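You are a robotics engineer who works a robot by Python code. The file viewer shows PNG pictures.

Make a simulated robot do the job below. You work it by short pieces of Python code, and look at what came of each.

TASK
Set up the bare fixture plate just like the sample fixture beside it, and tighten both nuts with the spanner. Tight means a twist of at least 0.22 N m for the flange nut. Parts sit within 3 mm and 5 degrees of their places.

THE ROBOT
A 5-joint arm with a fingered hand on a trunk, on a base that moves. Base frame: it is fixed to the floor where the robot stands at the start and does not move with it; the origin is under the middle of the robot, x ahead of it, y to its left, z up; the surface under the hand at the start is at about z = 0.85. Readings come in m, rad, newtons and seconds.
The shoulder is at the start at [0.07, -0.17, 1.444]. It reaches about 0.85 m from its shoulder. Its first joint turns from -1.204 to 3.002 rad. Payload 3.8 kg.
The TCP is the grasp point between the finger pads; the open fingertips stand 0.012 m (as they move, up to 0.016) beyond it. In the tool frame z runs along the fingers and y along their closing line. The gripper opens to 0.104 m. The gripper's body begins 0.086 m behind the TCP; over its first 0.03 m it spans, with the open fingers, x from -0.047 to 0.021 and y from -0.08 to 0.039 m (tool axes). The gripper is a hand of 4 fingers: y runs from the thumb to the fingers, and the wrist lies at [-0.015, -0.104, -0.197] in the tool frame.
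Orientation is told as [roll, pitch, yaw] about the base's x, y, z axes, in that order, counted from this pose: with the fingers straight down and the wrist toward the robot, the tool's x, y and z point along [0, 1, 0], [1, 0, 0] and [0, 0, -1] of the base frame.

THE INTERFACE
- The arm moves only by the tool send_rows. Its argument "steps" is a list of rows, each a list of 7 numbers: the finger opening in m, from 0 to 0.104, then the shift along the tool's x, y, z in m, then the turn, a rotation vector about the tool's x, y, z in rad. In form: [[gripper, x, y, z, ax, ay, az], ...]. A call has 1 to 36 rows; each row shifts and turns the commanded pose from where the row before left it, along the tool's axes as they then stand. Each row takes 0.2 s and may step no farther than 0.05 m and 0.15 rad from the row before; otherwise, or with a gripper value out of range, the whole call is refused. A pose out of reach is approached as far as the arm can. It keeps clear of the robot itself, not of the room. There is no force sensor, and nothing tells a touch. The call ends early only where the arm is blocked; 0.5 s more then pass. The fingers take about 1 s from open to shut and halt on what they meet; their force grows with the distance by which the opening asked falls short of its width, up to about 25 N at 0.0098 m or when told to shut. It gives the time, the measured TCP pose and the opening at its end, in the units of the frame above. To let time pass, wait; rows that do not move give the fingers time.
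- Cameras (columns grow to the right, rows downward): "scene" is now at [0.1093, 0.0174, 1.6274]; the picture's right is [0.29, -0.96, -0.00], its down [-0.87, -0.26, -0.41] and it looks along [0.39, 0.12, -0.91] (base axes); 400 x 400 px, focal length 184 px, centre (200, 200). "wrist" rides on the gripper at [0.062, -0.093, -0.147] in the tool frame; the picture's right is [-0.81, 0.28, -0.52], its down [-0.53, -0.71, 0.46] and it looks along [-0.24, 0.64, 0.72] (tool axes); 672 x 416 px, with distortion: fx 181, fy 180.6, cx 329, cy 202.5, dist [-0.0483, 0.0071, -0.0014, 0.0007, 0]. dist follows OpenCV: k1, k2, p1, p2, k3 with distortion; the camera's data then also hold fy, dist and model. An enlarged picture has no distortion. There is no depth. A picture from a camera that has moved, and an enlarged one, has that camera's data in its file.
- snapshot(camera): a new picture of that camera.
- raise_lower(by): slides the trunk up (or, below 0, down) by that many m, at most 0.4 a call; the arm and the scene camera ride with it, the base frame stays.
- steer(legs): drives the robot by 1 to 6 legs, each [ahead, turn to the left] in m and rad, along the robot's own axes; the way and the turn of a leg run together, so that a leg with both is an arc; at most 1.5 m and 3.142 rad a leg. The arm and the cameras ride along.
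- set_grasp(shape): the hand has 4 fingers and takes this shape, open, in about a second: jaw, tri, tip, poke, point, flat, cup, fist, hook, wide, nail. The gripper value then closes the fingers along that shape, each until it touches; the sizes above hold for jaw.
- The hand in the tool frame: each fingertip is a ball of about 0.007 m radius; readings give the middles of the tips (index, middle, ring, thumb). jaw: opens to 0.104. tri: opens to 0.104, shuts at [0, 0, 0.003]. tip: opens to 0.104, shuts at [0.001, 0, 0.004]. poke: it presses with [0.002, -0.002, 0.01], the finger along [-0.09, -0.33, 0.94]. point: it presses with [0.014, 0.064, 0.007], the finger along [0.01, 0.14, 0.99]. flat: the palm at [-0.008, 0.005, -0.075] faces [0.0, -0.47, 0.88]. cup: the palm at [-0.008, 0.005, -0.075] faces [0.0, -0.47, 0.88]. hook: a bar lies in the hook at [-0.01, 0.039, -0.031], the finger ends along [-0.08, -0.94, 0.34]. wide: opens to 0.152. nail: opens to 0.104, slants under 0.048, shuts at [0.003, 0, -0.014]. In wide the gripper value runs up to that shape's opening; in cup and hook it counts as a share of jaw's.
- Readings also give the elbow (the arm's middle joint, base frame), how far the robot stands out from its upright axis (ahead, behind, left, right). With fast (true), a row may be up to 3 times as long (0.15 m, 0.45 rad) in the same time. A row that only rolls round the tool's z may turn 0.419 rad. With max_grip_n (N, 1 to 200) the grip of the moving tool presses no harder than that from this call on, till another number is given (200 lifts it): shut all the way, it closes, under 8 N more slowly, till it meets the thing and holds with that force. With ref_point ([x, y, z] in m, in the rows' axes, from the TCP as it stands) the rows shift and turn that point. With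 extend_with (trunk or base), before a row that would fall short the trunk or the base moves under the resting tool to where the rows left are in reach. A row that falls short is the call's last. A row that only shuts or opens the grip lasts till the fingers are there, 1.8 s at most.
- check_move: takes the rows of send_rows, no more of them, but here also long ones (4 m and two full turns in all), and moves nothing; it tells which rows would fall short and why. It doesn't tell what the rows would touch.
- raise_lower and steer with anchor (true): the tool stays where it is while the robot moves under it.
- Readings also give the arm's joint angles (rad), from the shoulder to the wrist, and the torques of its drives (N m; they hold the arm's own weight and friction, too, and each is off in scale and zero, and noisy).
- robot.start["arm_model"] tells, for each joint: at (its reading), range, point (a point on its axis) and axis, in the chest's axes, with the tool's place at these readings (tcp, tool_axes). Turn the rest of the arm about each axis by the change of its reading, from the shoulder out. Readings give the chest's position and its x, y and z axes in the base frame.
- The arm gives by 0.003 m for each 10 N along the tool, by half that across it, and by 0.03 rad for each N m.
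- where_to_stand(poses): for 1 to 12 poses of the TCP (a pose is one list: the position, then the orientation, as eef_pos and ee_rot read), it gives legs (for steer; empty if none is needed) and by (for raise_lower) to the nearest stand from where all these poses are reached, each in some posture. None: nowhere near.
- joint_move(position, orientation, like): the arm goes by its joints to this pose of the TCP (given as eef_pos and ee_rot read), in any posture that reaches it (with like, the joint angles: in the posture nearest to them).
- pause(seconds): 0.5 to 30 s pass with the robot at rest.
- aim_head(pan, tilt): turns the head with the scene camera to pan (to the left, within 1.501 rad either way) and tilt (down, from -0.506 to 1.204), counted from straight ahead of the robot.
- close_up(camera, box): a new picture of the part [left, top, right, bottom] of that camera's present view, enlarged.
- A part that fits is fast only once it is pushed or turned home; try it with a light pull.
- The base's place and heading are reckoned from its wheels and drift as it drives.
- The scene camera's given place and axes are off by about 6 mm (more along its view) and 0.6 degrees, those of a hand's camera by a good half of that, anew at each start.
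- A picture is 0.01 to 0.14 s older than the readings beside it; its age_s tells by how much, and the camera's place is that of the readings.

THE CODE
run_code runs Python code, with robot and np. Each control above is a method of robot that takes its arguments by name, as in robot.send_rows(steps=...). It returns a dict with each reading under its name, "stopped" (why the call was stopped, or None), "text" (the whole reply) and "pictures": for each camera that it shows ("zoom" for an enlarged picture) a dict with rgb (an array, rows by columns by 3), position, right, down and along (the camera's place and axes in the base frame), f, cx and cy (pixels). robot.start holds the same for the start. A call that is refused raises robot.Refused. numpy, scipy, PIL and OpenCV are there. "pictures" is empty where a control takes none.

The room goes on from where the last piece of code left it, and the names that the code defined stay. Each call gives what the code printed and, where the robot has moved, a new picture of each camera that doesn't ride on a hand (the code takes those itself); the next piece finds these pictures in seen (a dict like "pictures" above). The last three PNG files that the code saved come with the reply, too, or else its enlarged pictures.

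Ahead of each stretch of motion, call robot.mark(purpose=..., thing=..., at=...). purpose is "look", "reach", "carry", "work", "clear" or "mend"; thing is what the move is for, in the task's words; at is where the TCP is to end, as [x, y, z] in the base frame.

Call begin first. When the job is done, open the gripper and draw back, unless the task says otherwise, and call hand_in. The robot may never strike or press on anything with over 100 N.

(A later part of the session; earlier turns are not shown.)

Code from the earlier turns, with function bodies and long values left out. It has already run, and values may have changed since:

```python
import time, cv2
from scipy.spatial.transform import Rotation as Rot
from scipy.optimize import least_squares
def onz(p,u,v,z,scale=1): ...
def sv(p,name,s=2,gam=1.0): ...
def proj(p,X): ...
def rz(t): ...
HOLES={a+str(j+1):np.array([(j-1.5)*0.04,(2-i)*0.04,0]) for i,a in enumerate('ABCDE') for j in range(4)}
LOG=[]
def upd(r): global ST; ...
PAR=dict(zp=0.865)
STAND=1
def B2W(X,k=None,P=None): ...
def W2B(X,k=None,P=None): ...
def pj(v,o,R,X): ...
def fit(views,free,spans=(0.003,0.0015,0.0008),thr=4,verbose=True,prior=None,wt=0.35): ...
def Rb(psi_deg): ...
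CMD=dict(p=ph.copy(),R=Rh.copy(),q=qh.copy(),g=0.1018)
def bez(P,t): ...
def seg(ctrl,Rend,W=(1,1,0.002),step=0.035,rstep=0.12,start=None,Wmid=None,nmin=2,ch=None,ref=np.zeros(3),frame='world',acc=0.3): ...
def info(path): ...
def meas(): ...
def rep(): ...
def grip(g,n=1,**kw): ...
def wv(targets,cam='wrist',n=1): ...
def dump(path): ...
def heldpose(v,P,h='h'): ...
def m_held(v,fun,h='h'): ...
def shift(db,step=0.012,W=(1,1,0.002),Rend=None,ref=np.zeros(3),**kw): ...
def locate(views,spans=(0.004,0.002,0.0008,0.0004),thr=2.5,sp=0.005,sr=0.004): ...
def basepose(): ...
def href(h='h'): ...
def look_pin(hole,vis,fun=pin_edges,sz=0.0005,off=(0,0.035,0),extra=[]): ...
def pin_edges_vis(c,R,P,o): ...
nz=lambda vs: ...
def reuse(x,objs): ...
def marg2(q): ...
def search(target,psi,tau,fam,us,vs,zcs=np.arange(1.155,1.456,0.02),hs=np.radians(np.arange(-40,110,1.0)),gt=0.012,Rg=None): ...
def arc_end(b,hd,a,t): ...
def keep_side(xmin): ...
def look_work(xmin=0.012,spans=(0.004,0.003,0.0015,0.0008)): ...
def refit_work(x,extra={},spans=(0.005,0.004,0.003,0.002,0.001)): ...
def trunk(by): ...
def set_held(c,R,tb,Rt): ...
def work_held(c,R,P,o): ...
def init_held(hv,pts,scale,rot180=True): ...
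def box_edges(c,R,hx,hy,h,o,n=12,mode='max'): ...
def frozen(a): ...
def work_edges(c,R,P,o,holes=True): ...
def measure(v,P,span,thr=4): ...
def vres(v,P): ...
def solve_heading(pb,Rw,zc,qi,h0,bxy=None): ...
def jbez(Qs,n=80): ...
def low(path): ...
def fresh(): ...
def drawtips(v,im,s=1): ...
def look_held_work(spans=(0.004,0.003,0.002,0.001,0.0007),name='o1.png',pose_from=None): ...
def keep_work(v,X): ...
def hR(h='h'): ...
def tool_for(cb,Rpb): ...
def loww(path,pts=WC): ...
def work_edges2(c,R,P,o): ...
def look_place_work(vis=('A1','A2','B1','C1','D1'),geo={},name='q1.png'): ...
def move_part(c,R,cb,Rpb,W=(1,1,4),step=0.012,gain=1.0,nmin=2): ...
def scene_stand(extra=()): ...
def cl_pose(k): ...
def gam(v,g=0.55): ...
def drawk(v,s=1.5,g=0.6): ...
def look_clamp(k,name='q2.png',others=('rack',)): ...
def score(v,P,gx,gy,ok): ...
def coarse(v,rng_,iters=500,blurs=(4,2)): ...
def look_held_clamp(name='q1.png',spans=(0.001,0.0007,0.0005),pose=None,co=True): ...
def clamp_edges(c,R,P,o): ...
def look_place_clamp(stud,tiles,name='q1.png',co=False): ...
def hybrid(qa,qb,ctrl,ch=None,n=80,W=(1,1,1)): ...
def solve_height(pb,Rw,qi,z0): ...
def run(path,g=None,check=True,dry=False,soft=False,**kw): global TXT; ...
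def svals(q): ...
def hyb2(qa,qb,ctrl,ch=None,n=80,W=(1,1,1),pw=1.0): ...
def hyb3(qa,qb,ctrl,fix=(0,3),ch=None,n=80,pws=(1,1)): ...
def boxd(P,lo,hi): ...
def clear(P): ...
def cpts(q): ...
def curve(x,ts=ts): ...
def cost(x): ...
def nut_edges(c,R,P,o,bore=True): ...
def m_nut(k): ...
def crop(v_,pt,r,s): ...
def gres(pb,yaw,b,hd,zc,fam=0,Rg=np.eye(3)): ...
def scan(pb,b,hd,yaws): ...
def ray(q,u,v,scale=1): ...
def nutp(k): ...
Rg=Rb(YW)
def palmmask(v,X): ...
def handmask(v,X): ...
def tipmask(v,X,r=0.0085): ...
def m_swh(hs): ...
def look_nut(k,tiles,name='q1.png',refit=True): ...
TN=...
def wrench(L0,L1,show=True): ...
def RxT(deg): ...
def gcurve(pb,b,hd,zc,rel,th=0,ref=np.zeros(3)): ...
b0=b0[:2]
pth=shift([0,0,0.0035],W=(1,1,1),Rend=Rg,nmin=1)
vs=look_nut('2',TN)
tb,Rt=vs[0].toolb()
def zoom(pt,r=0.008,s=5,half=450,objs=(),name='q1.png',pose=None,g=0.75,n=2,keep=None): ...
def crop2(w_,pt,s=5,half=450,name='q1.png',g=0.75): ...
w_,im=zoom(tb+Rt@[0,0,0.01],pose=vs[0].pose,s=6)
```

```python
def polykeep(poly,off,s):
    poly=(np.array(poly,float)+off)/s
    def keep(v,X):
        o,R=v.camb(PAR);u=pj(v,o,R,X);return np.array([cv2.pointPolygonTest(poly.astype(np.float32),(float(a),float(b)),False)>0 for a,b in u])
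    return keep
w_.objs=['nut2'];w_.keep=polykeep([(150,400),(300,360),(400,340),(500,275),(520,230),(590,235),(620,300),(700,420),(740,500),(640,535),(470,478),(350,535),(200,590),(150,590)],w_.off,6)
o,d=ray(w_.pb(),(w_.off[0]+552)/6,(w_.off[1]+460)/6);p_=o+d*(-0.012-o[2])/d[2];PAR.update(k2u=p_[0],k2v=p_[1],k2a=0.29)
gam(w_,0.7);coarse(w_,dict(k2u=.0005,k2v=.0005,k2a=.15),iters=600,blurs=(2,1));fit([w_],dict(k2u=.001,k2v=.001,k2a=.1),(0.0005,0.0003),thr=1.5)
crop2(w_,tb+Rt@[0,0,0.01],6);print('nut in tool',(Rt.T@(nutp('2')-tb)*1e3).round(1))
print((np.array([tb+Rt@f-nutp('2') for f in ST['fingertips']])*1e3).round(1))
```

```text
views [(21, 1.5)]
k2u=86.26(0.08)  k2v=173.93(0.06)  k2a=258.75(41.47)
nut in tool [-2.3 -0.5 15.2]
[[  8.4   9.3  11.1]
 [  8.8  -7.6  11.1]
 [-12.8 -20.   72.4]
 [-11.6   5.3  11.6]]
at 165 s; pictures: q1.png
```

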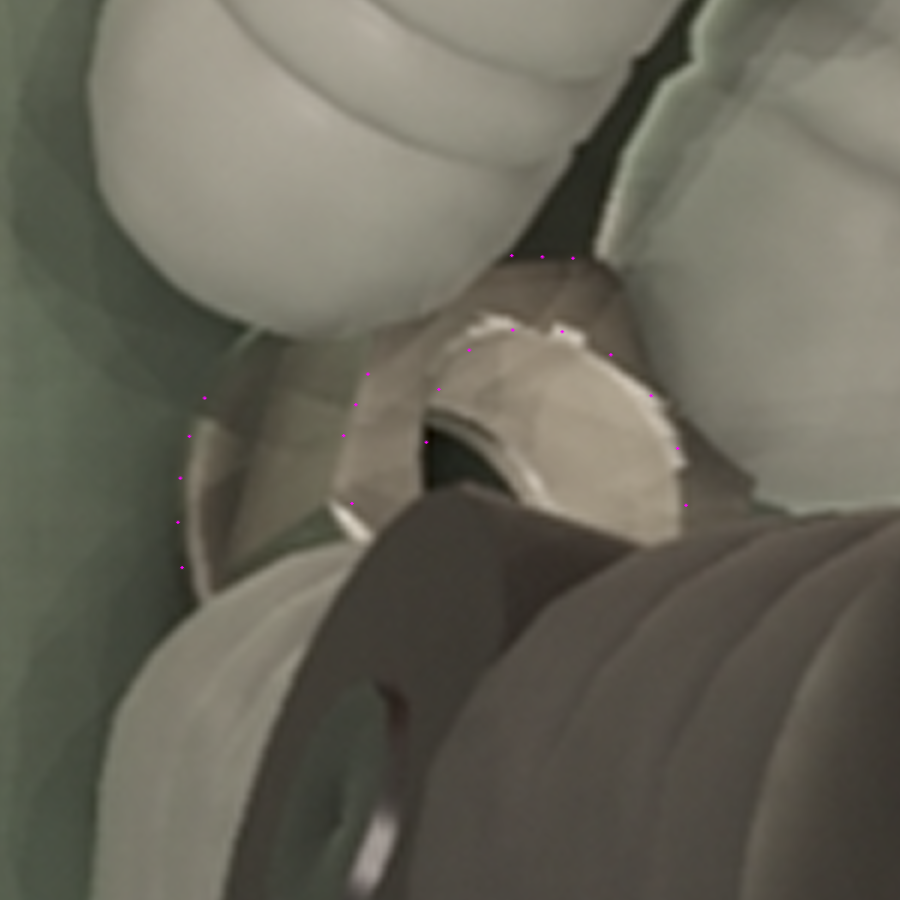

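```python
set_held(nutp('2'),rz(PAR['k2a']),tb,Rt)
robot.mark(purpose='carry',thing='first flange nut',at=[float(v) for v in B2W(HOLES['A3']+[0,0,0.065])])
pth=shift([0,0,0.012],W=(1,1,1),Rend=Rg,step=0.006);run(pth)
vs=wv(TN)
for v_ in vs: v_.keep=handmask
locate(vs);tb,Rt=vs[0].toolb();print(ST['fingertips'])
w_,im=zoom(tb+Rt@[0,0,0.01],pose=vs[0].pose,s=6,name=None);w_.objs=[m_held(w_,nut_edges)];crop2(w_,tb+Rt@[0,0,0.01],6)
```

```text
held [-2.3474 -0.535  15.1632] [  0.9385   0.1097 -28.035 ]
t 166.3 bench mm [ 88.4 174.    6.8] err mm [-0.2  1.   0.4] rot err [-2. -0. -1.] yaw -13.3 tilt 1.8 open 0.0 chest z 1.4254 tq [2.76, 10.76, 3.5, 0.0, 0.1]
med [0.93, 0.74, 0.55] tool by vision [ 88.27 172.98   6.14] -reading [-0.15 -1.04 -0.64] -cmd [-0.31 -0.07 -0.28]
[[0.008, 0.0036, 0.0043], [-0.0089, 0.0055, 0.0038], [-0.0241, -0.0066, -0.0577], [-0.0007, -0.0078, 0.0031]]
at 166 s; pictures: scene, q1.png
```

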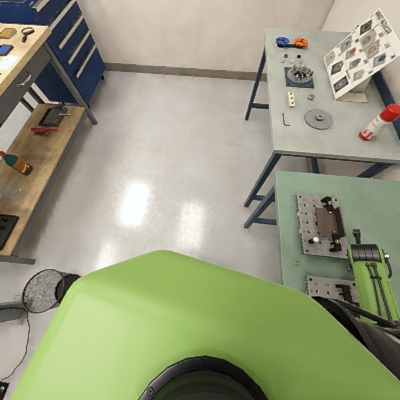

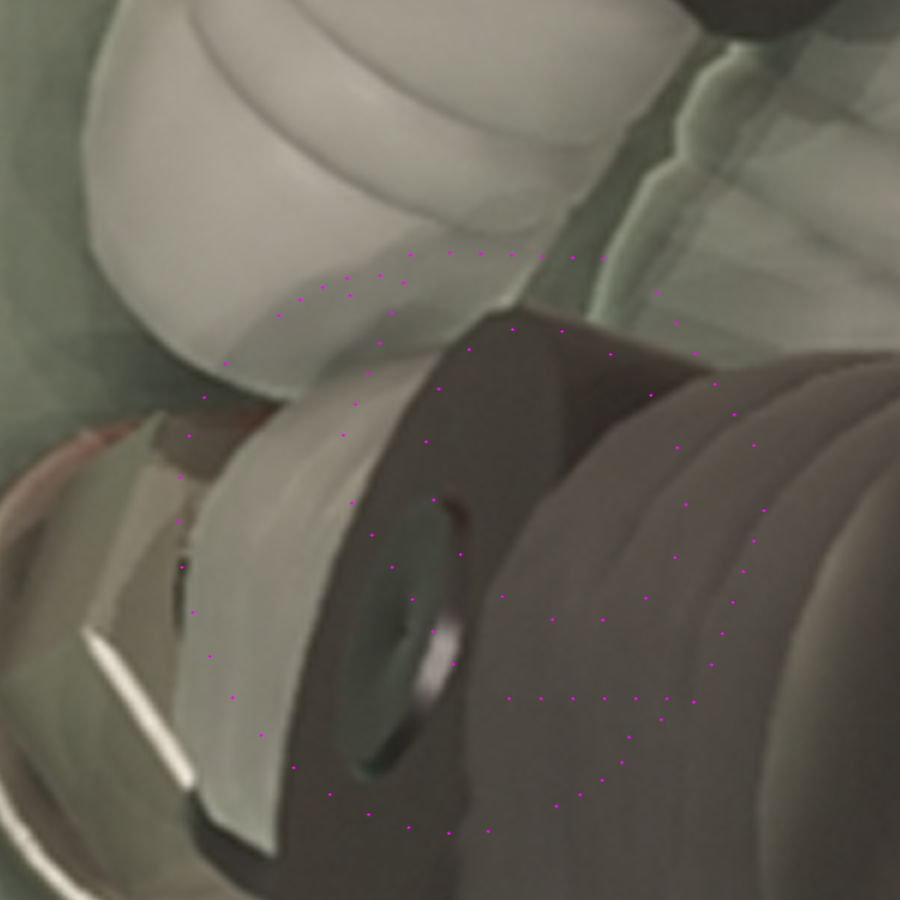

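```python
robot.mark(purpose='mend',thing='first flange nut',at=[float(v) for v in CMD['p']+[0,0,0.043]])
trunk(0.043)
upd(robot.set_grasp(shape='nail'));CMD['g']=0.104;rep();print(ST['fingertips'])
vs=look_nut('2',TN);tb,Rt=vs[0].toolb()
```

```text
t 167.4 bench mm [ 89.  173.8  48.3] err mm [-0.   0.9 -1.1] rot err [-2.  2. -2.] yaw -13.3 tilt 1.6 open 0.0 chest z 1.4692 tq [2.7, 10.6, 3.28, -0.17, 0.08]
t 168.3 bench mm [ 88.8 173.7  48.7] err mm [-0.2  0.8 -0.7] rot err [-1.  0. -2.] yaw -13.3 tilt 1.7 open 0.0945 chest z 1.4691 tq [3.14, 10.6, 3.17, -0.07, 0.06]
[[0.0016, 0.0541, 0.0037], [-0.0087, -0.0049, -0.044], [-0.0256, -0.0074, -0.0553], [0.0001, -0.0556, 0.003]]
med [0.53, 0.75, 0.42] tool by vision [ 88.5  173.11  49.08] -reading [-0.31 -0.55  0.4 ] -cmd [-0.51  0.21 -0.35]
views [(82, 0.49)]
k2u=85.98(0.04)  k2v=172.81(0.04)  k2a=299.73(17.89)
at 168 s; pictures: scene, q1.png
```

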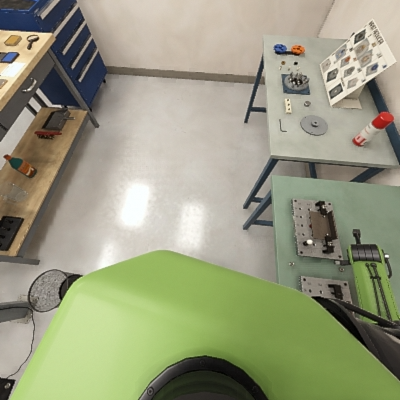

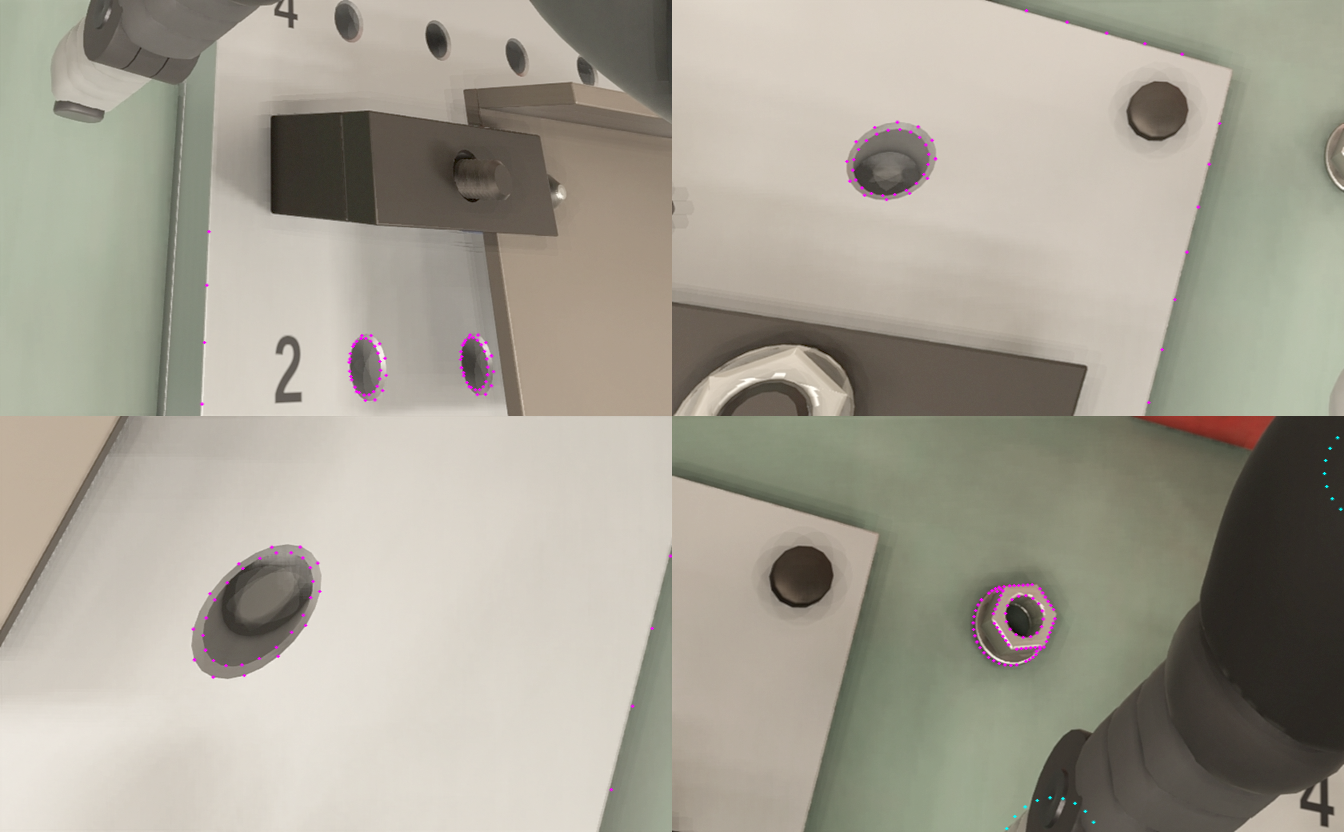

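```python
YW=np.degrees(PAR['k2a']);Rg=Rb(YW)
LP=nutp('2')-rz(-PAR[f'sa{STAND}'])@Rg@[0.002,0,0]+[0,0,0.032]
robot.mark(purpose='reach',thing='first flange nut',at=[float(v) for v in B2W(LP-[0,0,0.028])])
pe=B2W(LP);pth=seg([np.r_[pe[:2],CMD['p'][2]],np.r_[pe[:2],CMD['p'][2]-0.005],pe],Rg,W=(1,1,1),step=0.008,nmin=9);info(pth);dump(pth)
gs=list(np.linspace(0.104,0.027,5)[1:])+[0.027]*(len(pth)-4)
run(pth,gs);print(ST['fingertips'])
vs=look_nut('2',TN);tb,Rt=vs[0].toolb();print('nut in tool',(Rt.T@(nutp('2')-tb)*1e3).round(1))
w_,im=zoom(tb+Rt@[0,0,0.0],r=0.025,pose=vs[0].pose,s=2.5,half=520,name='q2.png')
```

```text
rows 9 margin 0.65 maxtilt 1.7 end [0.0866 0.1709 0.012 ] yaw 17.0 tilt 1.3 q [-0.33  0.7   1.43 -0.88  1.4 ]
[ 87.9 172.   48.7] yaw -12 tilt 1.7 [-0.21  0.68  1.51 -1.36  1.72]
[ 87.1 171.3  45.2] yaw -9 tilt 1.5 [-0.23  0.69  1.51 -1.31  1.69]
[ 86.8 171.   39.6] yaw -5 tilt 1.3 [-0.26  0.69  1.51 -1.24  1.65]
[ 86.6 170.9  34.1] yaw -0 tilt 1.1 [-0.28  0.7   1.5  -1.17  1.6 ]
[ 86.6 170.9  28.6] yaw 4 tilt 1.0 [-0.29  0.7   1.49 -1.1   1.56]
[ 86.6 170.9  23. ] yaw 8 tilt 1.0 [-0.31  0.7   1.47 -1.03  1.51]
[ 86.6 170.9  17.4] yaw 13 tilt 1.1 [-0.32  0.7   1.45 -0.95  1.45]
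[ 86.6 170.9  13.7] yaw 16 tilt 1.2 [-0.33  0.7   1.44 -0.9   1.42]
[ 86.6 170.9  12. ] yaw 17 tilt 1.3 [-0.33  0.7   1.43 -0.88  1.4 ]
t 170.5 bench mm [ 88.6 172.2  11. ] err mm [ 2.   1.3 -1. ] rot err [-1. -1.  3.] yaw 17.2 tilt 1.3 open 0.027 chest z 1.4691 tq [1.38, 10.1, 2.73, 0.21, 0.1]
[[0.0017, 0.0207, -0.0135], [-0.009, -0.0045, -0.0476], [-0.0256, -0.0074, -0.0553], [0.0019, -0.0222, -0.0148]]
med [0.59, 0.78, 0.31] tool by vision [ 86.42 171.42  11.51] -reading [-2.18 -0.83  0.54] -cmd [-0.16  0.52 -0.49]
views [(75, 0.55)]
k2u=85.93(0.04)  k2v=172.96(0.04)  k2a=291.30(14.89)
nut in tool [ 1.8 -0.8 31.5]
at 171 s; pictures: scene, q1.png, q2.png
```

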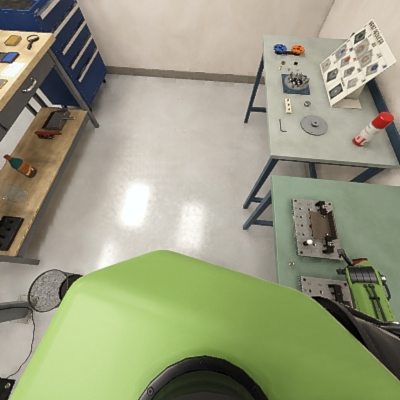

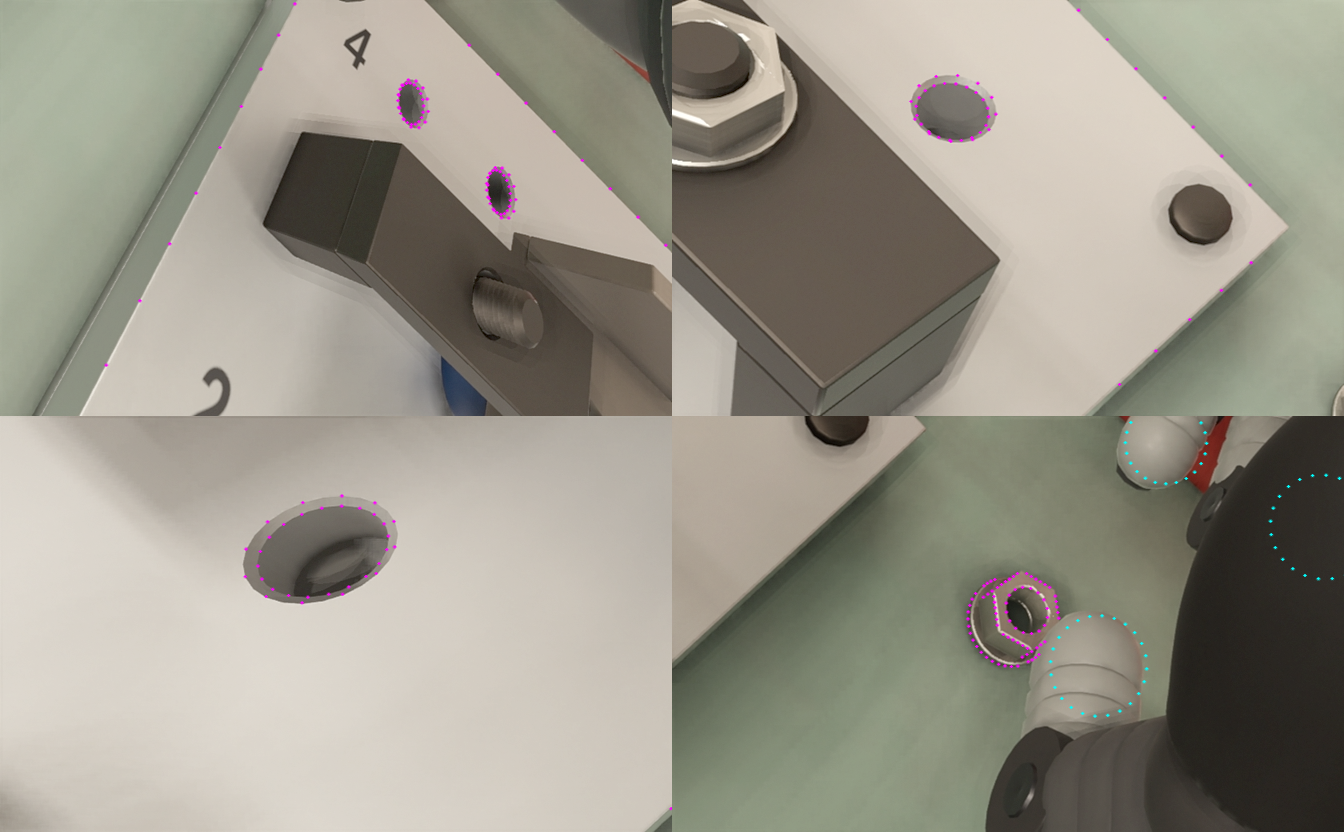

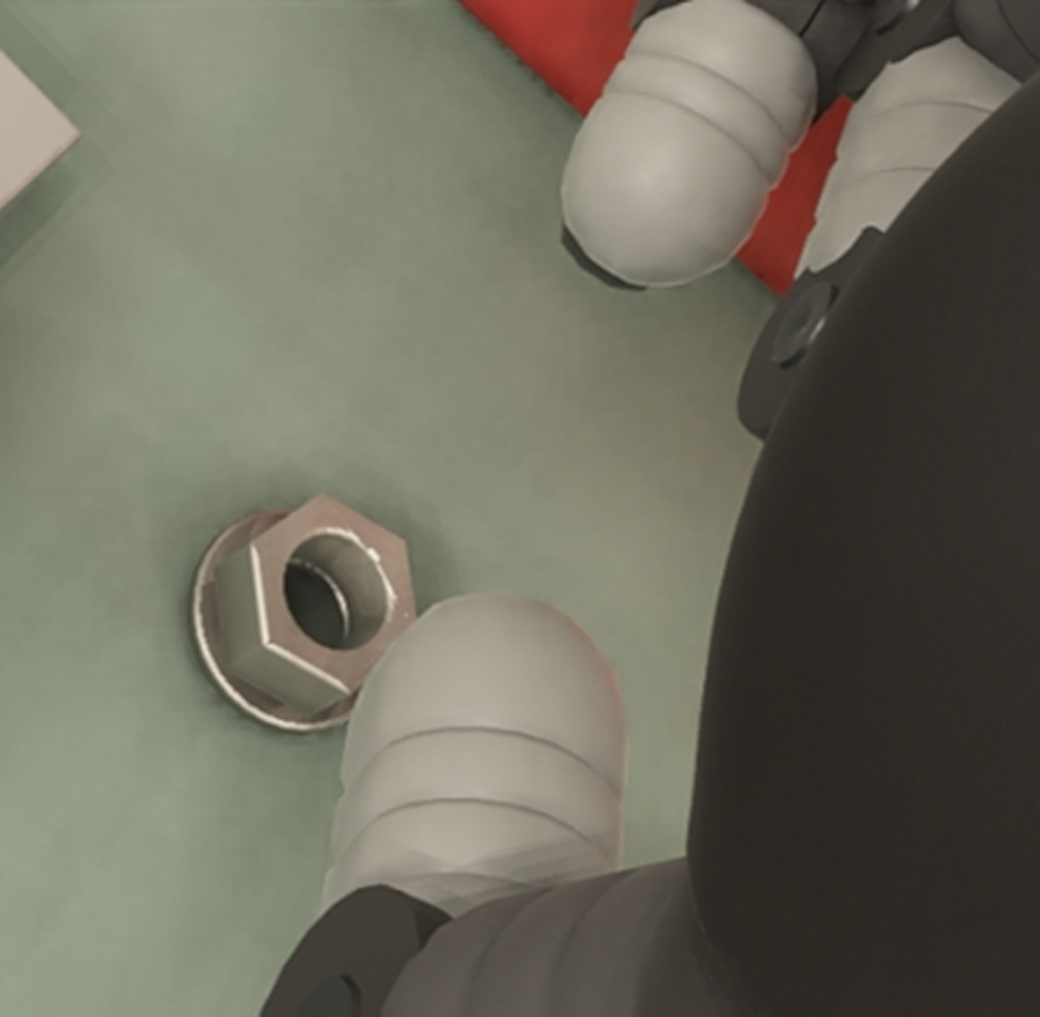

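```python
w_,im=zoom(tb+Rt@[0.005,0.0,-0.035],r=0.05,pose=vs[0].pose,s=2.4,half=800,name='q1.png');print(w_.off)
```

```text
(np.int64(31), 0)
at 171 s; pictures: q1.png
```

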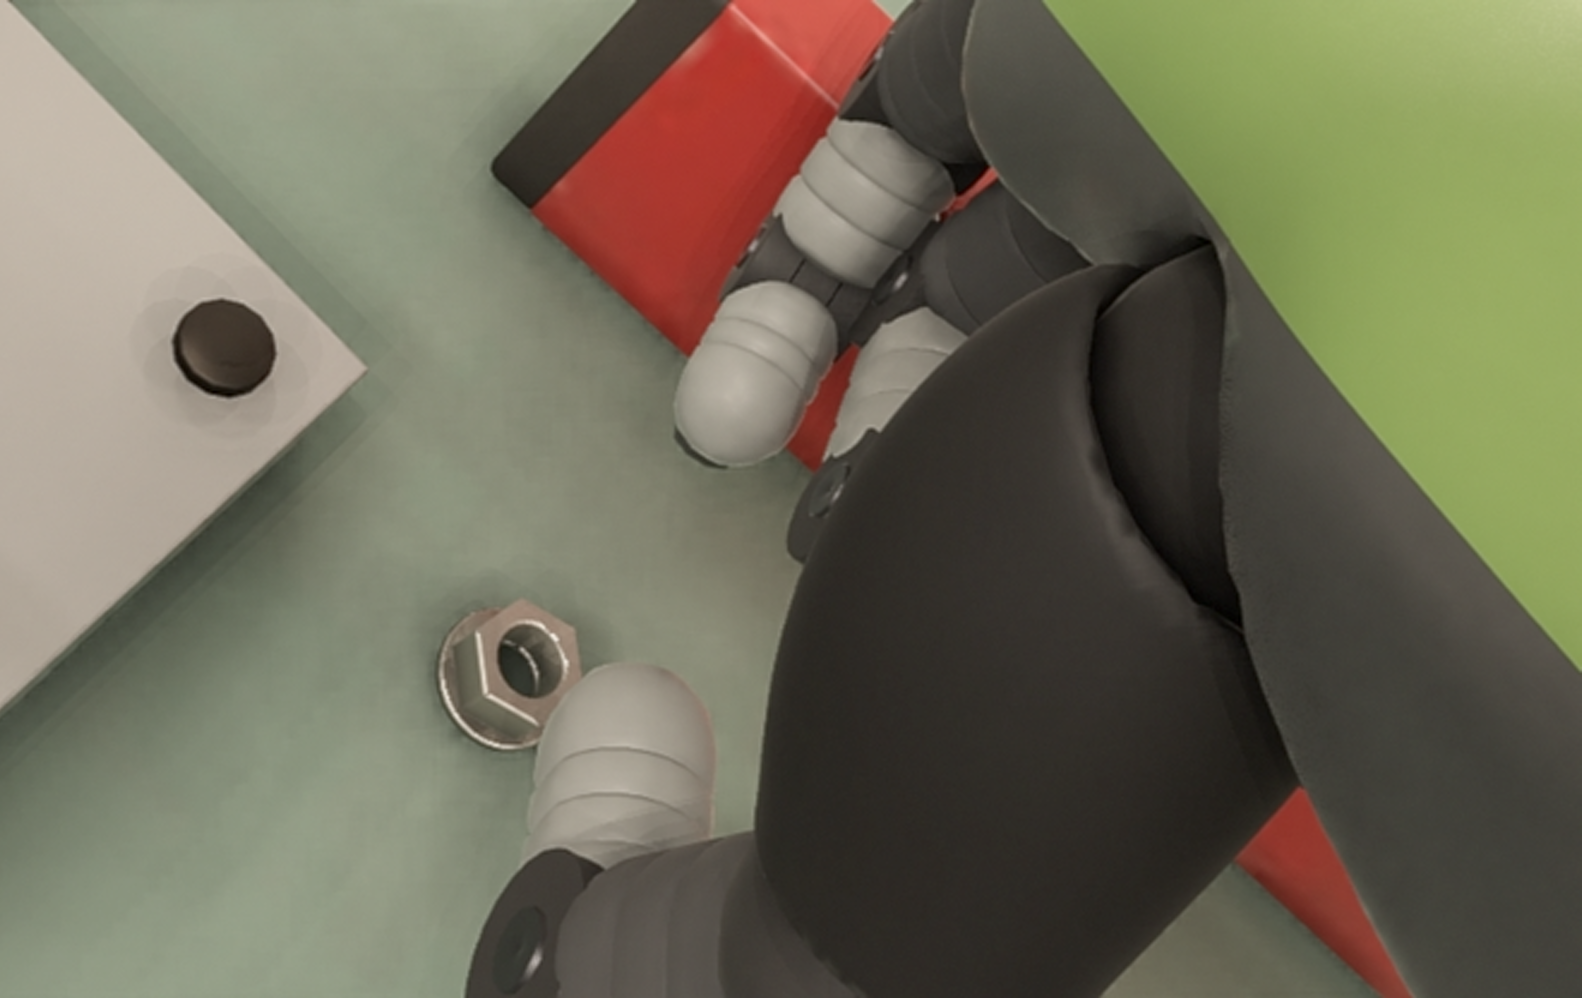

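```python
q=w_.pb()
def tray(px):
    o,d=ray(q,px[0]+w_.off[0],px[1]+w_.off[1],2.4);return Rt.T@(o-tb),Rt.T@d
def onsph(px,c,r):
    o,d=tray(px);s=(c-o)@d;h=np.linalg.norm(c-o-s*d);k=np.sqrt(max(r*r-h*h,0));return o+(s-k)*d,o+(s+k)*d
tip=np.array(ST['fingertips'][0])
for D_ in onsph((787,272),tip,0.0168):
    print('DIP',(D_*1e3).round(1),'PIP',[(x_*1e3).round(1).tolist() for x_ in onsph((905,112),D_,0.024)])
for px in [(497,178),(688,355),(812,468)]:
    print(onz(q,px[0]+w_.off[0],px[1]+w_.off[1],-0.02,2.4).round(4))
o,d=tray((520,950));print('thumb IP',[((o+d*(x_-o[0])/d[0])*1e3).round(1).tolist() for x_ in (0.009,0.011,0.013)])
o,d=tray((826,490));print('middle DIP',[((o+d*(x_-o[0])/d[0])*1e3).round(1).tolist() for x_ in (-0.002,0.0,0.002)])
```

```text
DIP [  8.8  24.2 -28.3] PIP [[12.7, 27.3, -51.8], [4.5, 46.7, -35.6]]
DIP [  2.5  37.5 -14.2] PIP [[5.0, 45.3, -36.8], [-0.4, 58.1, -26.1]]
[ 0.1419  0.218  -0.02  ]
[ 0.1444  0.1811 -0.02  ]
[ 0.1464  0.1568 -0.02  ]
thumb IP [[9.0, -44.5, -19.1], [11.0, -46.2, -23.9], [13.0, -47.9, -28.8]]
middle DIP [[-2.0, 3.5, -28.2], [0.0, 0.6, -31.9], [2.0, -2.3, -35.7]]
at 171 s; pictures: none, as the robot has not moved
```

```python
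Rtb=rz(-PAR[f'sa{STAND}'])@Rg
d=nutp('2')-Rtb@[0.002,0.0,0]+[0,0,-0.0062]-tb;print(d)
pth=shift(d,W=(1,1,1),Rend=Rg,step=0.009,nmin=6);dump(pth);run(pth,0.0235);print(ST['fingertips']);wrench(LOG[-2],LOG[-1],False)
vs=look_nut('2',TN);tb,Rt=vs[0].toolb();print('nut in tool',(Rt.T@(nutp('2')-tb)*1e3).round(1))
print((np.array([tb+Rt@f-nutp('2') for f in ST['fingertips']])*1e3).round(1))
w_,im=zoom(tb+Rt@[0,0,-0.01],r=0.022,pose=vs[0].pose,s=2.5,half=520,name='q2.png')
```

```text
[ 0.0001 -0.0004 -0.0377]
[ 86.6 170.9   8.8] yaw 17 tilt 1.1 [-0.33  0.7   1.42 -0.87  1.39]
[ 86.6 170.8   1.2] yaw 17 tilt 0.7 [-0.31  0.68  1.38 -0.85  1.38]
[ 86.6 170.7  -6.9] yaw 17 tilt 0.2 [-0.29  0.67  1.34 -0.82  1.36]
[ 86.6 170.6 -14.9] yaw 17 tilt 0.2 [-0.27  0.65  1.3  -0.8   1.34]
[ 86.7 170.6 -22.5] yaw 17 tilt 0.6 [-0.26  0.64  1.27 -0.77  1.33]
[ 86.7 170.5 -25.7] yaw 17 tilt 0.7 [-0.25  0.63  1.25 -0.76  1.32]
t 172.1 bench mm [ 86.9 171.8 -24.1] err mm [0.3 1.3 1.6] rot err [ 3.  1. -2.] yaw 17.2 tilt 0.7 open 0.0244 chest z 1.4687 tq [0.79, 8.97, 2.57, 0.07, 0.06]
[[0.0033, 0.0187, -0.0145], [-0.009, -0.0045, -0.0476], [-0.0256, -0.0074, -0.0553], [0.0021, -0.0203, -0.015]]
med [0.75, 0.94, 0.42] tool by vision [ 87.06 172.33 -24.45] -reading [ 0.13  0.53 -0.33] -cmd [0.38 1.8  1.26]
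views [(45, 1.43)]
k2u=86.20(0.05)  k2v=172.66(0.05)  k2a=343.20(19.50)
nut in tool [ 0.6 -0.8 -4.4]
[[ 17.9   8.3   9.9]
 [ -0.4 -10.4  43.1]
 [  1.8 -27.1  50.8]
 [-19.   -4.3  10.7]]
at 172 s; pictures: scene, q1.png, q2.png
```

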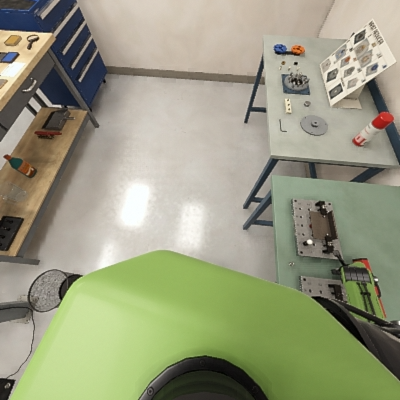

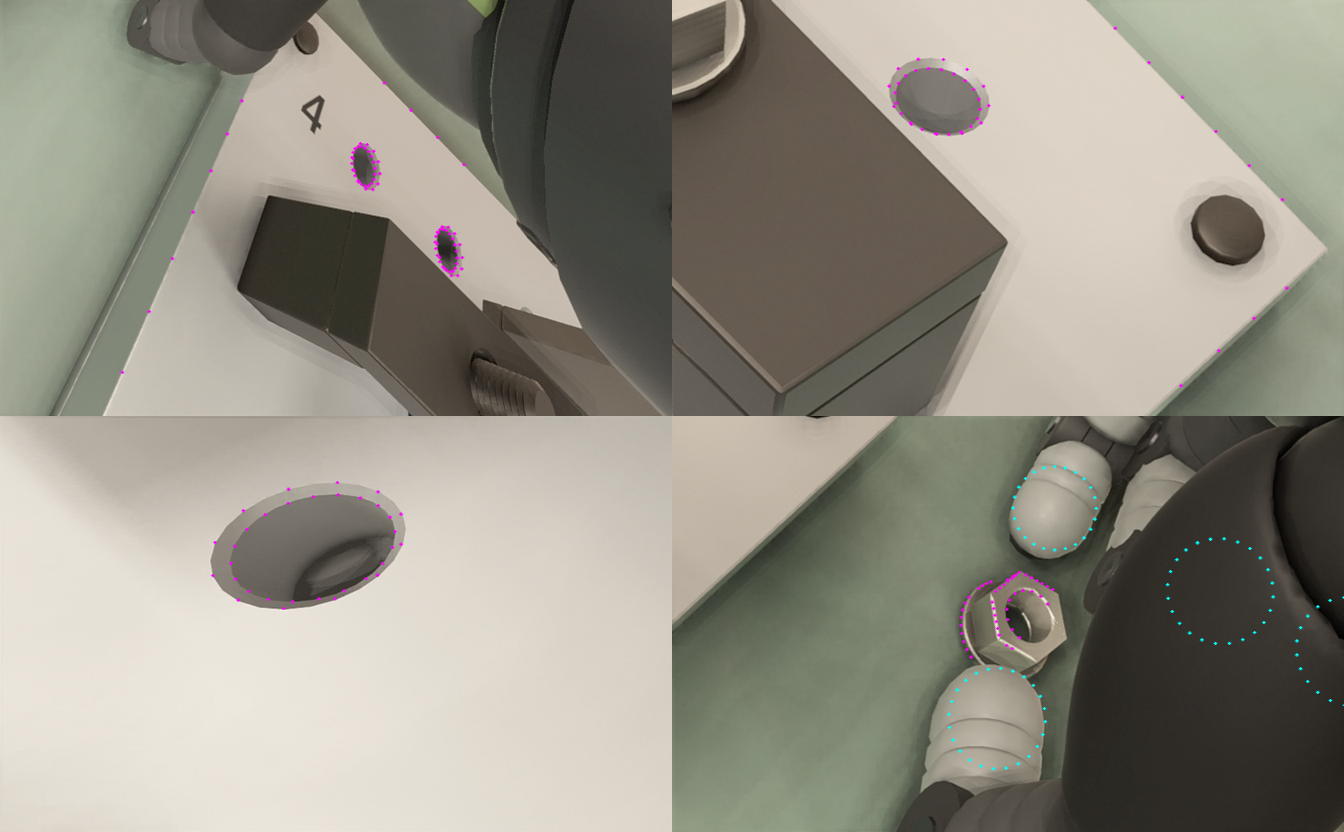

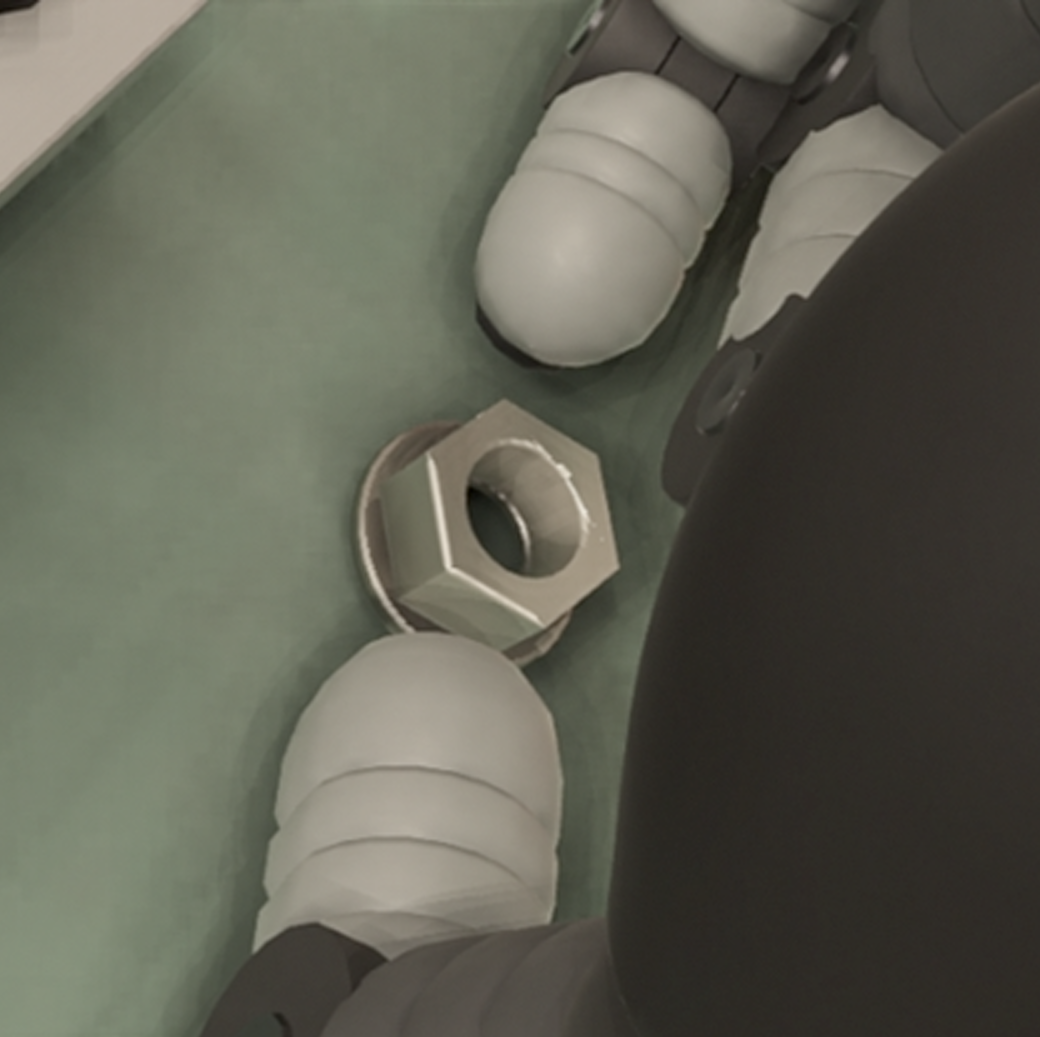

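```python
pth=shift(Rtb@[-0.0008,0,0]+[0,0,-0.0015],W=(1,1,1),Rend=Rg,nmin=1);run(pth)
grip(0.0,max_grip_n=5)
vs=wv(TN)
for v_ in vs: v_.keep=handmask
locate(vs);tb,Rt=vs[0].toolb()
w_,im=zoom(tb+Rt@[0.002,0,-0.008],r=0.012,pose=vs[0].pose,s=4,half=480,name='q2.png')
```

```text
t 172.7 bench mm [ 87.2 171.8 -24.6] err mm [0.2 2.1 2.6] rot err [ 5. -1. -2.] yaw 17.2 tilt 0.6 open 0.0245 chest z 1.4687 tq [0.22, 7.95, 1.97, -0.11, 0.01]
t 173.6 bench mm [ 87.5 172.2 -23.6] err mm [0.6 2.5 3.6] rot err [ 6. -1. -2.] yaw 17.2 tilt 0.6 open 0.0125 chest z 1.4687 tq [-0.84, 6.81, 1.92, -0.19, -0.01]
tips [[2.5, 13.0, -12.3], [-9.0, -4.5, -47.6], [-25.6, -7.4, -55.3], [2.1, -15.0, -13.9]]
med [0.63, 0.89, 0.36] tool by vision [ 87.68 172.69 -24.25] -reading [ 0.17  0.47 -0.62] -cmd [0.77 2.92 2.97]
at 174 s; pictures: scene, q2.png
```

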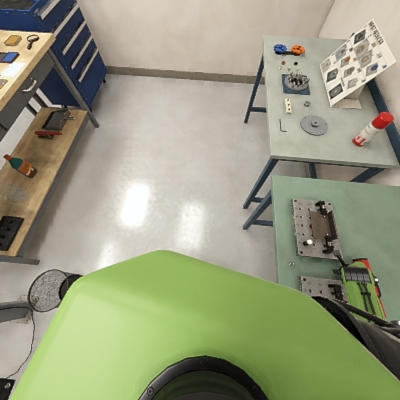

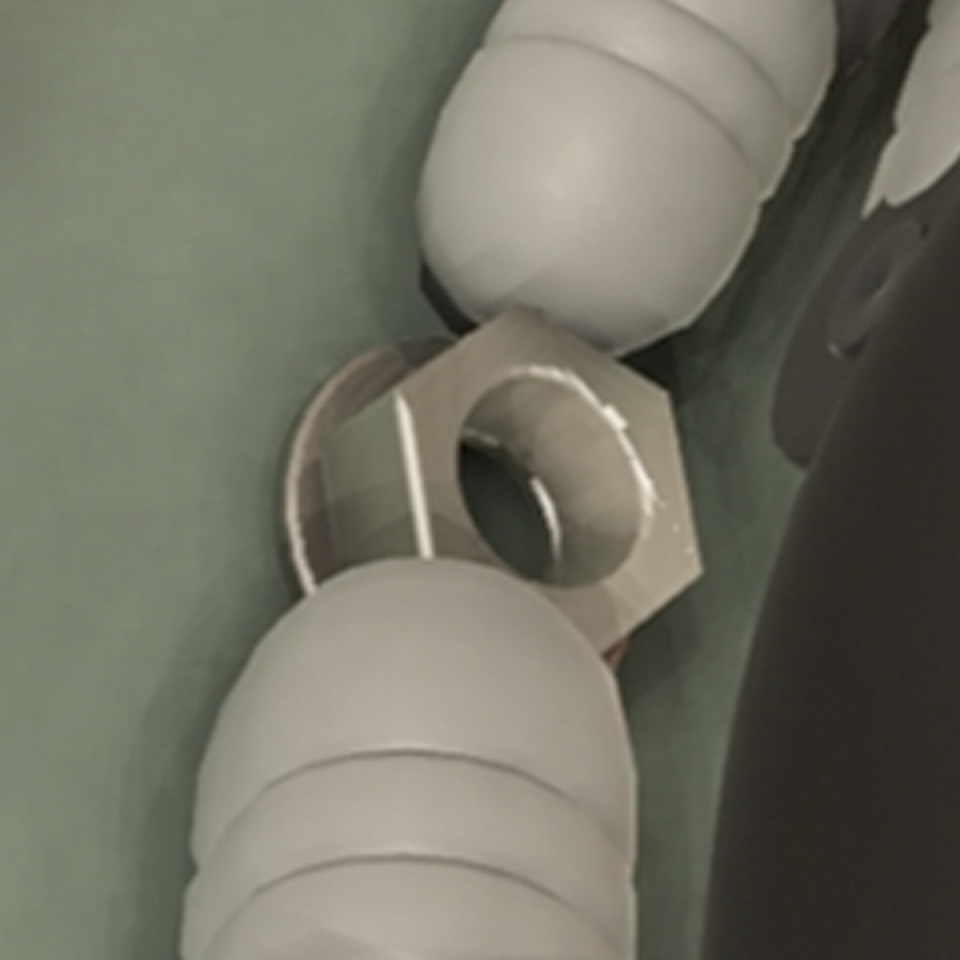

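```python
def nailmask(v,X):
    p_,R_=v.toolb();o,_=v.camb(PAR);oc=R_.T@(o-p_);D=(X-p_)@R_-oc;Ln=np.linalg.norm(D,axis=1);D/=Ln[:,None];ok=palmmask(v,X)
    ft=np.array(v.st['fingertips']);th=ft[3]
    sp=[(th+[0.0005,0,0.001]+t*np.array([0,-0.024,-0.008]),0.0082+0.003*t) for t in np.linspace(0,1,8)]+[(th+[0,-0.024,-0.008]+t*np.array([0,-0.005,-0.03]),0.013) for t in np.linspace(0,1,6)]
    sp+=[(ft[0]+t*np.array([0,0.017,-0.004]),0.0072+0.002*t) for t in np.linspace(0,1,5)]+[(ft[0]+[0,0.017,-0.004]+t*np.array([0,0.01,-0.022]),0.011) for t in np.linspace(0,1,5)]
    for c,r_ in sp:
        s=(c-oc)@D.T;dist=np.linalg.norm(c-oc-s[:,None]*D,axis=1);ok&=~((dist<r_)&(s<Ln+0.001))
    return ok
def look_held_nut(pose,co=False,name='q2.png',extra=()):
    p_,R_=meas();c=W2B(p_+R_@href())+[0,0,0.004]
    w_=gam(wv([(c,0.01,[])],n=2)[0],0.75);w_.pose=pose;w_.objs=[m_held(w_,nut_edges)];w_.keep=nailmask
    if co: coarse(w_,dict(hx=.001,hy=.001,hc=.08,ha=.03,hb=.03),iters=600,blurs=(3,1.5))
    fit([w_],dict(hx=.0006,hy=.0006,hz=.0005,ha=.05,hb=.05,hc=.08),(0.0005,0.0003,0.0002),thr=1.5);c2,R=heldpose(w_,PAR)
    print('nut',(c2*1e3).round(2),'rpy',Rot.from_matrix(R).as_euler('xyz',True).round(1));w_.objs=w_.objs+list(extra);crop2(w_,c,3,420,name);return c2,R,w_
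w_.objs=['nut2'];w_.keep=nailmask;gam(w_,0.75);coarse(w_,dict(k2u=.001,k2v=.001,k2a=.08),iters=500,blurs=(3,1.5));fit([w_],dict(k2u=.001,k2v=.001,k2a=.1),(0.0005,0.0003),thr=1.5)
set_held(nutp('2'),rz(PAR['k2a']),tb,Rt)
robot.mark(purpose='carry',thing='first flange nut',at=[float(v) for v in B2W(HOLES['A3']+[0,0,0.048])])
pth=shift([0,0,0.016],W=(1,1,1),Rend=Rg,step=0.007);run(pth);print(ST['fingertips'])
vs=wv(TN)
for v_ in vs: v_.keep=handmask
locate(vs);tb,Rt=vs[0].toolb()
c,R,hv=look_held_nut(vs[0].pose,co=True)
```

```text
views [(39, 1.27)]
k2u=86.99(0.06)  k2v=172.97(0.04)  k2a=258.95(21.03)
held [ 0.5024 -0.6066 -4.2382] [-0.3448 -0.4166  2.3007]
t 174.9 bench mm [ 86.8 169.7  -9.6] err mm [-0.1 -0.   1.6] rot err [ 1.  1. -3.] yaw 17.0 tilt 0.1 open 0.0109 chest z 1.4686 tq [1.78, 10.09, 2.6, 0.18, 0.04]
[[0.0025, 0.0123, -0.0127], [-0.0089, -0.0034, -0.0573], [-0.0255, -0.0055, -0.0635], [0.0031, -0.0147, -0.0147]]
med [0.74, 1.08, 0.32] tool by vision [ 87.18 170.68 -10.55] -reading [ 0.4   0.96 -0.93] -cmd [0.27 0.92 0.66]
views [(35, 0.28)]
hx=0.33(0.18)  hy=-0.26(0.30)  hz=-4.27(0.42)  ha=-35.10(18.46)  hb=-94.98(12.10)  hc=29.63(23.26)
nut [ 86.83 170.91  -6.28] rpy [-5.3 -2.3 15.4]
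at 175 s; pictures: scene, q2.png
```

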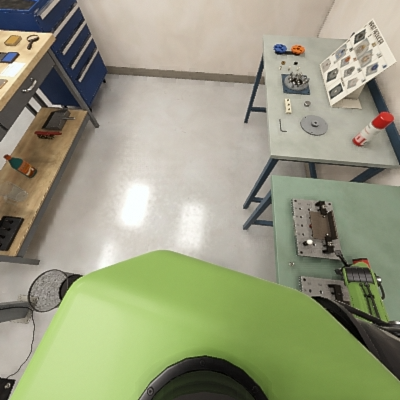

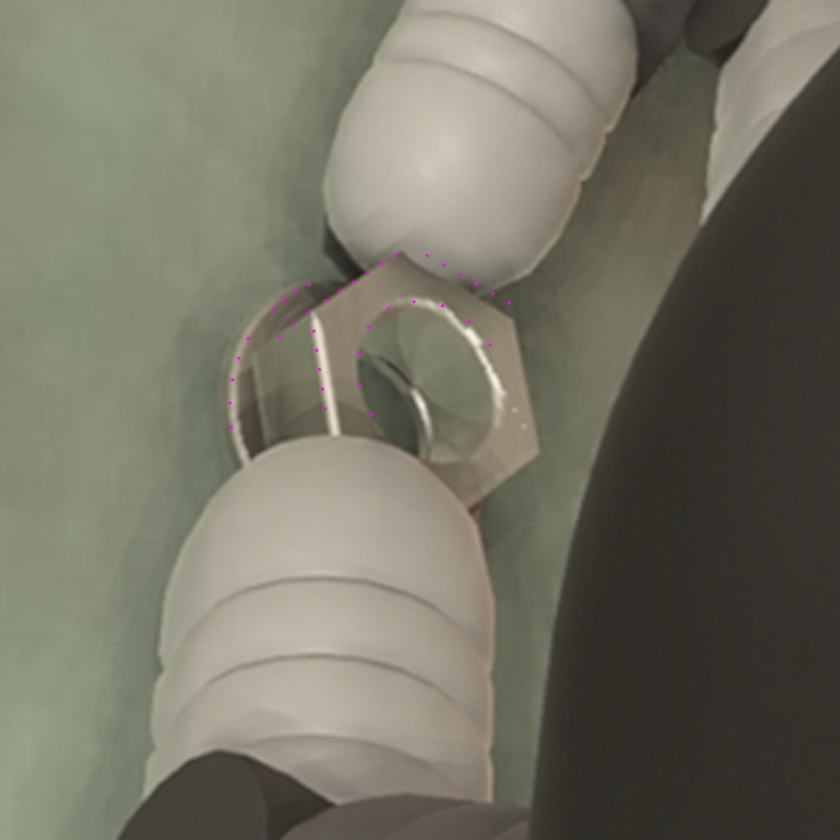

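```python
def nailmask(v,X):
    p_,R_=v.toolb();o,_=v.camb(PAR);oc=R_.T@(o-p_);D=(X-p_)@R_-oc;Ln=np.linalg.norm(D,axis=1);D/=Ln[:,None];ok=np.ones(len(X),bool)
    ft=np.array(v.st['fingertips']);th=ft[3]
    sp=[(th+[0.0002,0,0.001]+t*np.array([0,-0.024,-0.008]),0.0078+0.003*t) for t in np.linspace(0,1,8)]+[(th+[0,-0.024,-0.008]+t*np.array([0,-0.005,-0.03]),0.013) for t in np.linspace(0,1,6)]
    sp+=[(ft[0]+t*np.array([0,0.017,-0.004]),0.0068+0.002*t) for t in np.linspace(0,1,5)]+[(ft[0]+[0,0.017,-0.004]+t*np.array([0,0.01,-0.022]),0.011) for t in np.linspace(0,1,5)]
    for c,r_ in sp:
        s=(c-oc)@D.T;dist=np.linalg.norm(c-oc-s[:,None]*D,axis=1);ok&=~((dist<r_)&(s<Ln+0.001))
    return ok
PAR.update(ha=-0.01,hb=-0.03)
c,R,hv=look_held_nut(vs[0].pose,co=True)
```

```text
views [(55, 0.44)]
hx=1.19(0.18)  hy=-1.21(0.27)  hz=-4.20(0.36)  ha=45.54(14.57)  hb=-14.88(11.15)  hc=11.31(17.55)
nut [ 85.66 171.45  -6.35] rpy [-0.8  2.4 16.4]
at 175 s; pictures: q2.png
```

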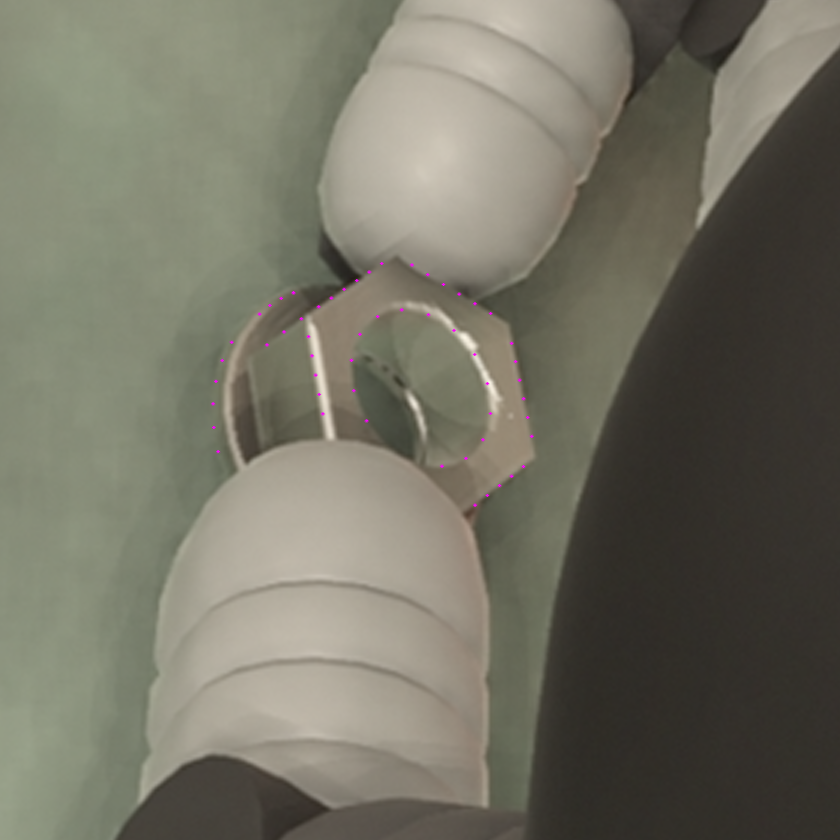

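```python
PAR.update(hx=0.0009,hy=-0.0009,hz=-0.0042,ha=0.015,hb=-0.02)
b0,h0=basepose();b0=b0[:2]
def sweet(stud,yaws,z=0.049,zc0=1.42,arange=0.03):
    pb=HOLES[stud]+[0,0,z];out=[]
    def f(x):
        b,_=arc_end(b0,h0,x[0],np.radians(x[1]-h0));q,g,ok=gcurve(pb,b,x[1],x[2],yaws-x[1],0,href());return np.r_[g,x[0]/arange*0.3,(x[2]-zc0)*10]
    dirn=np.degrees(np.arctan2(*(pb[:2]-b0)[::-1]))
    s=least_squares(f,[0,dirn+56.5,zc0],x_scale=[0.01,1,0.01]);b,_=arc_end(b0,h0,s.x[0],np.radians(s.x[1]-h0));q,g,ok=gcurve(pb,b,s.x[1],s.x[2],yaws-s.x[1],0,href())
    print('a %.4f heading %.2f zc %.4f d %.4f'%(*s.x,np.linalg.norm(pb[:2]-b)),'g',g.round(1),'margin',marg2(q).round(2),'q0',q[:,0].round(2));return s.x,b,q
for yaws in (np.linspace(80,-20,11),np.linspace(100,-20,13),np.linspace(90,-20,12)): sweet('A3',yaws)
```

```text
a 0.0034 heading 71.13 zc 1.4171 d 0.5204 g [ 1.7 -0.7 -1.3 -0.9 -0.1  0.5  0.7  0.6  0.2 -0.2 -0.3] margin [0.22 0.22 0.24 0.28 0.33 0.39 0.46 0.51 0.52 0.49 0.37] q0 [-0.93 -0.93 -0.91 -0.87 -0.82 -0.76 -0.69 -0.62 -0.55 -0.48 -0.41]
a 0.0036 heading 71.29 zc 1.4101 d 0.5203 g [ 8.9  1.6 -2.8 -4.3 -3.8 -2.4 -0.8  0.4  1.2  1.4  1.2  0.9  0.9] margin [0.25 0.18 0.15 0.15 0.18 0.23 0.3  0.37 0.44 0.49 0.49 0.48 0.35] q0 [-0.9  -0.97 -1.   -1.   -0.97 -0.92 -0.86 -0.79 -0.71 -0.64 -0.56 -0.49 -0.42]
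a 0.0096 heading 69.85 zc 1.4088 d 0.5173 g [ 4.2 -0.5 -2.4 -2.3 -1.3 -0.1  0.8  1.2  1.   0.5 -0.1 -0.5] margin [0.22 0.18 0.18 0.21 0.26 0.32 0.38 0.46 0.48 0.48 0.47 0.34] q0 [-0.93 -0.97 -0.97 -0.94 -0.89 -0.83 -0.77 -0.7  -0.62 -0.55 -0.48 -0.4 ]
at 175 s; pictures: none, as the robot has not moved
```

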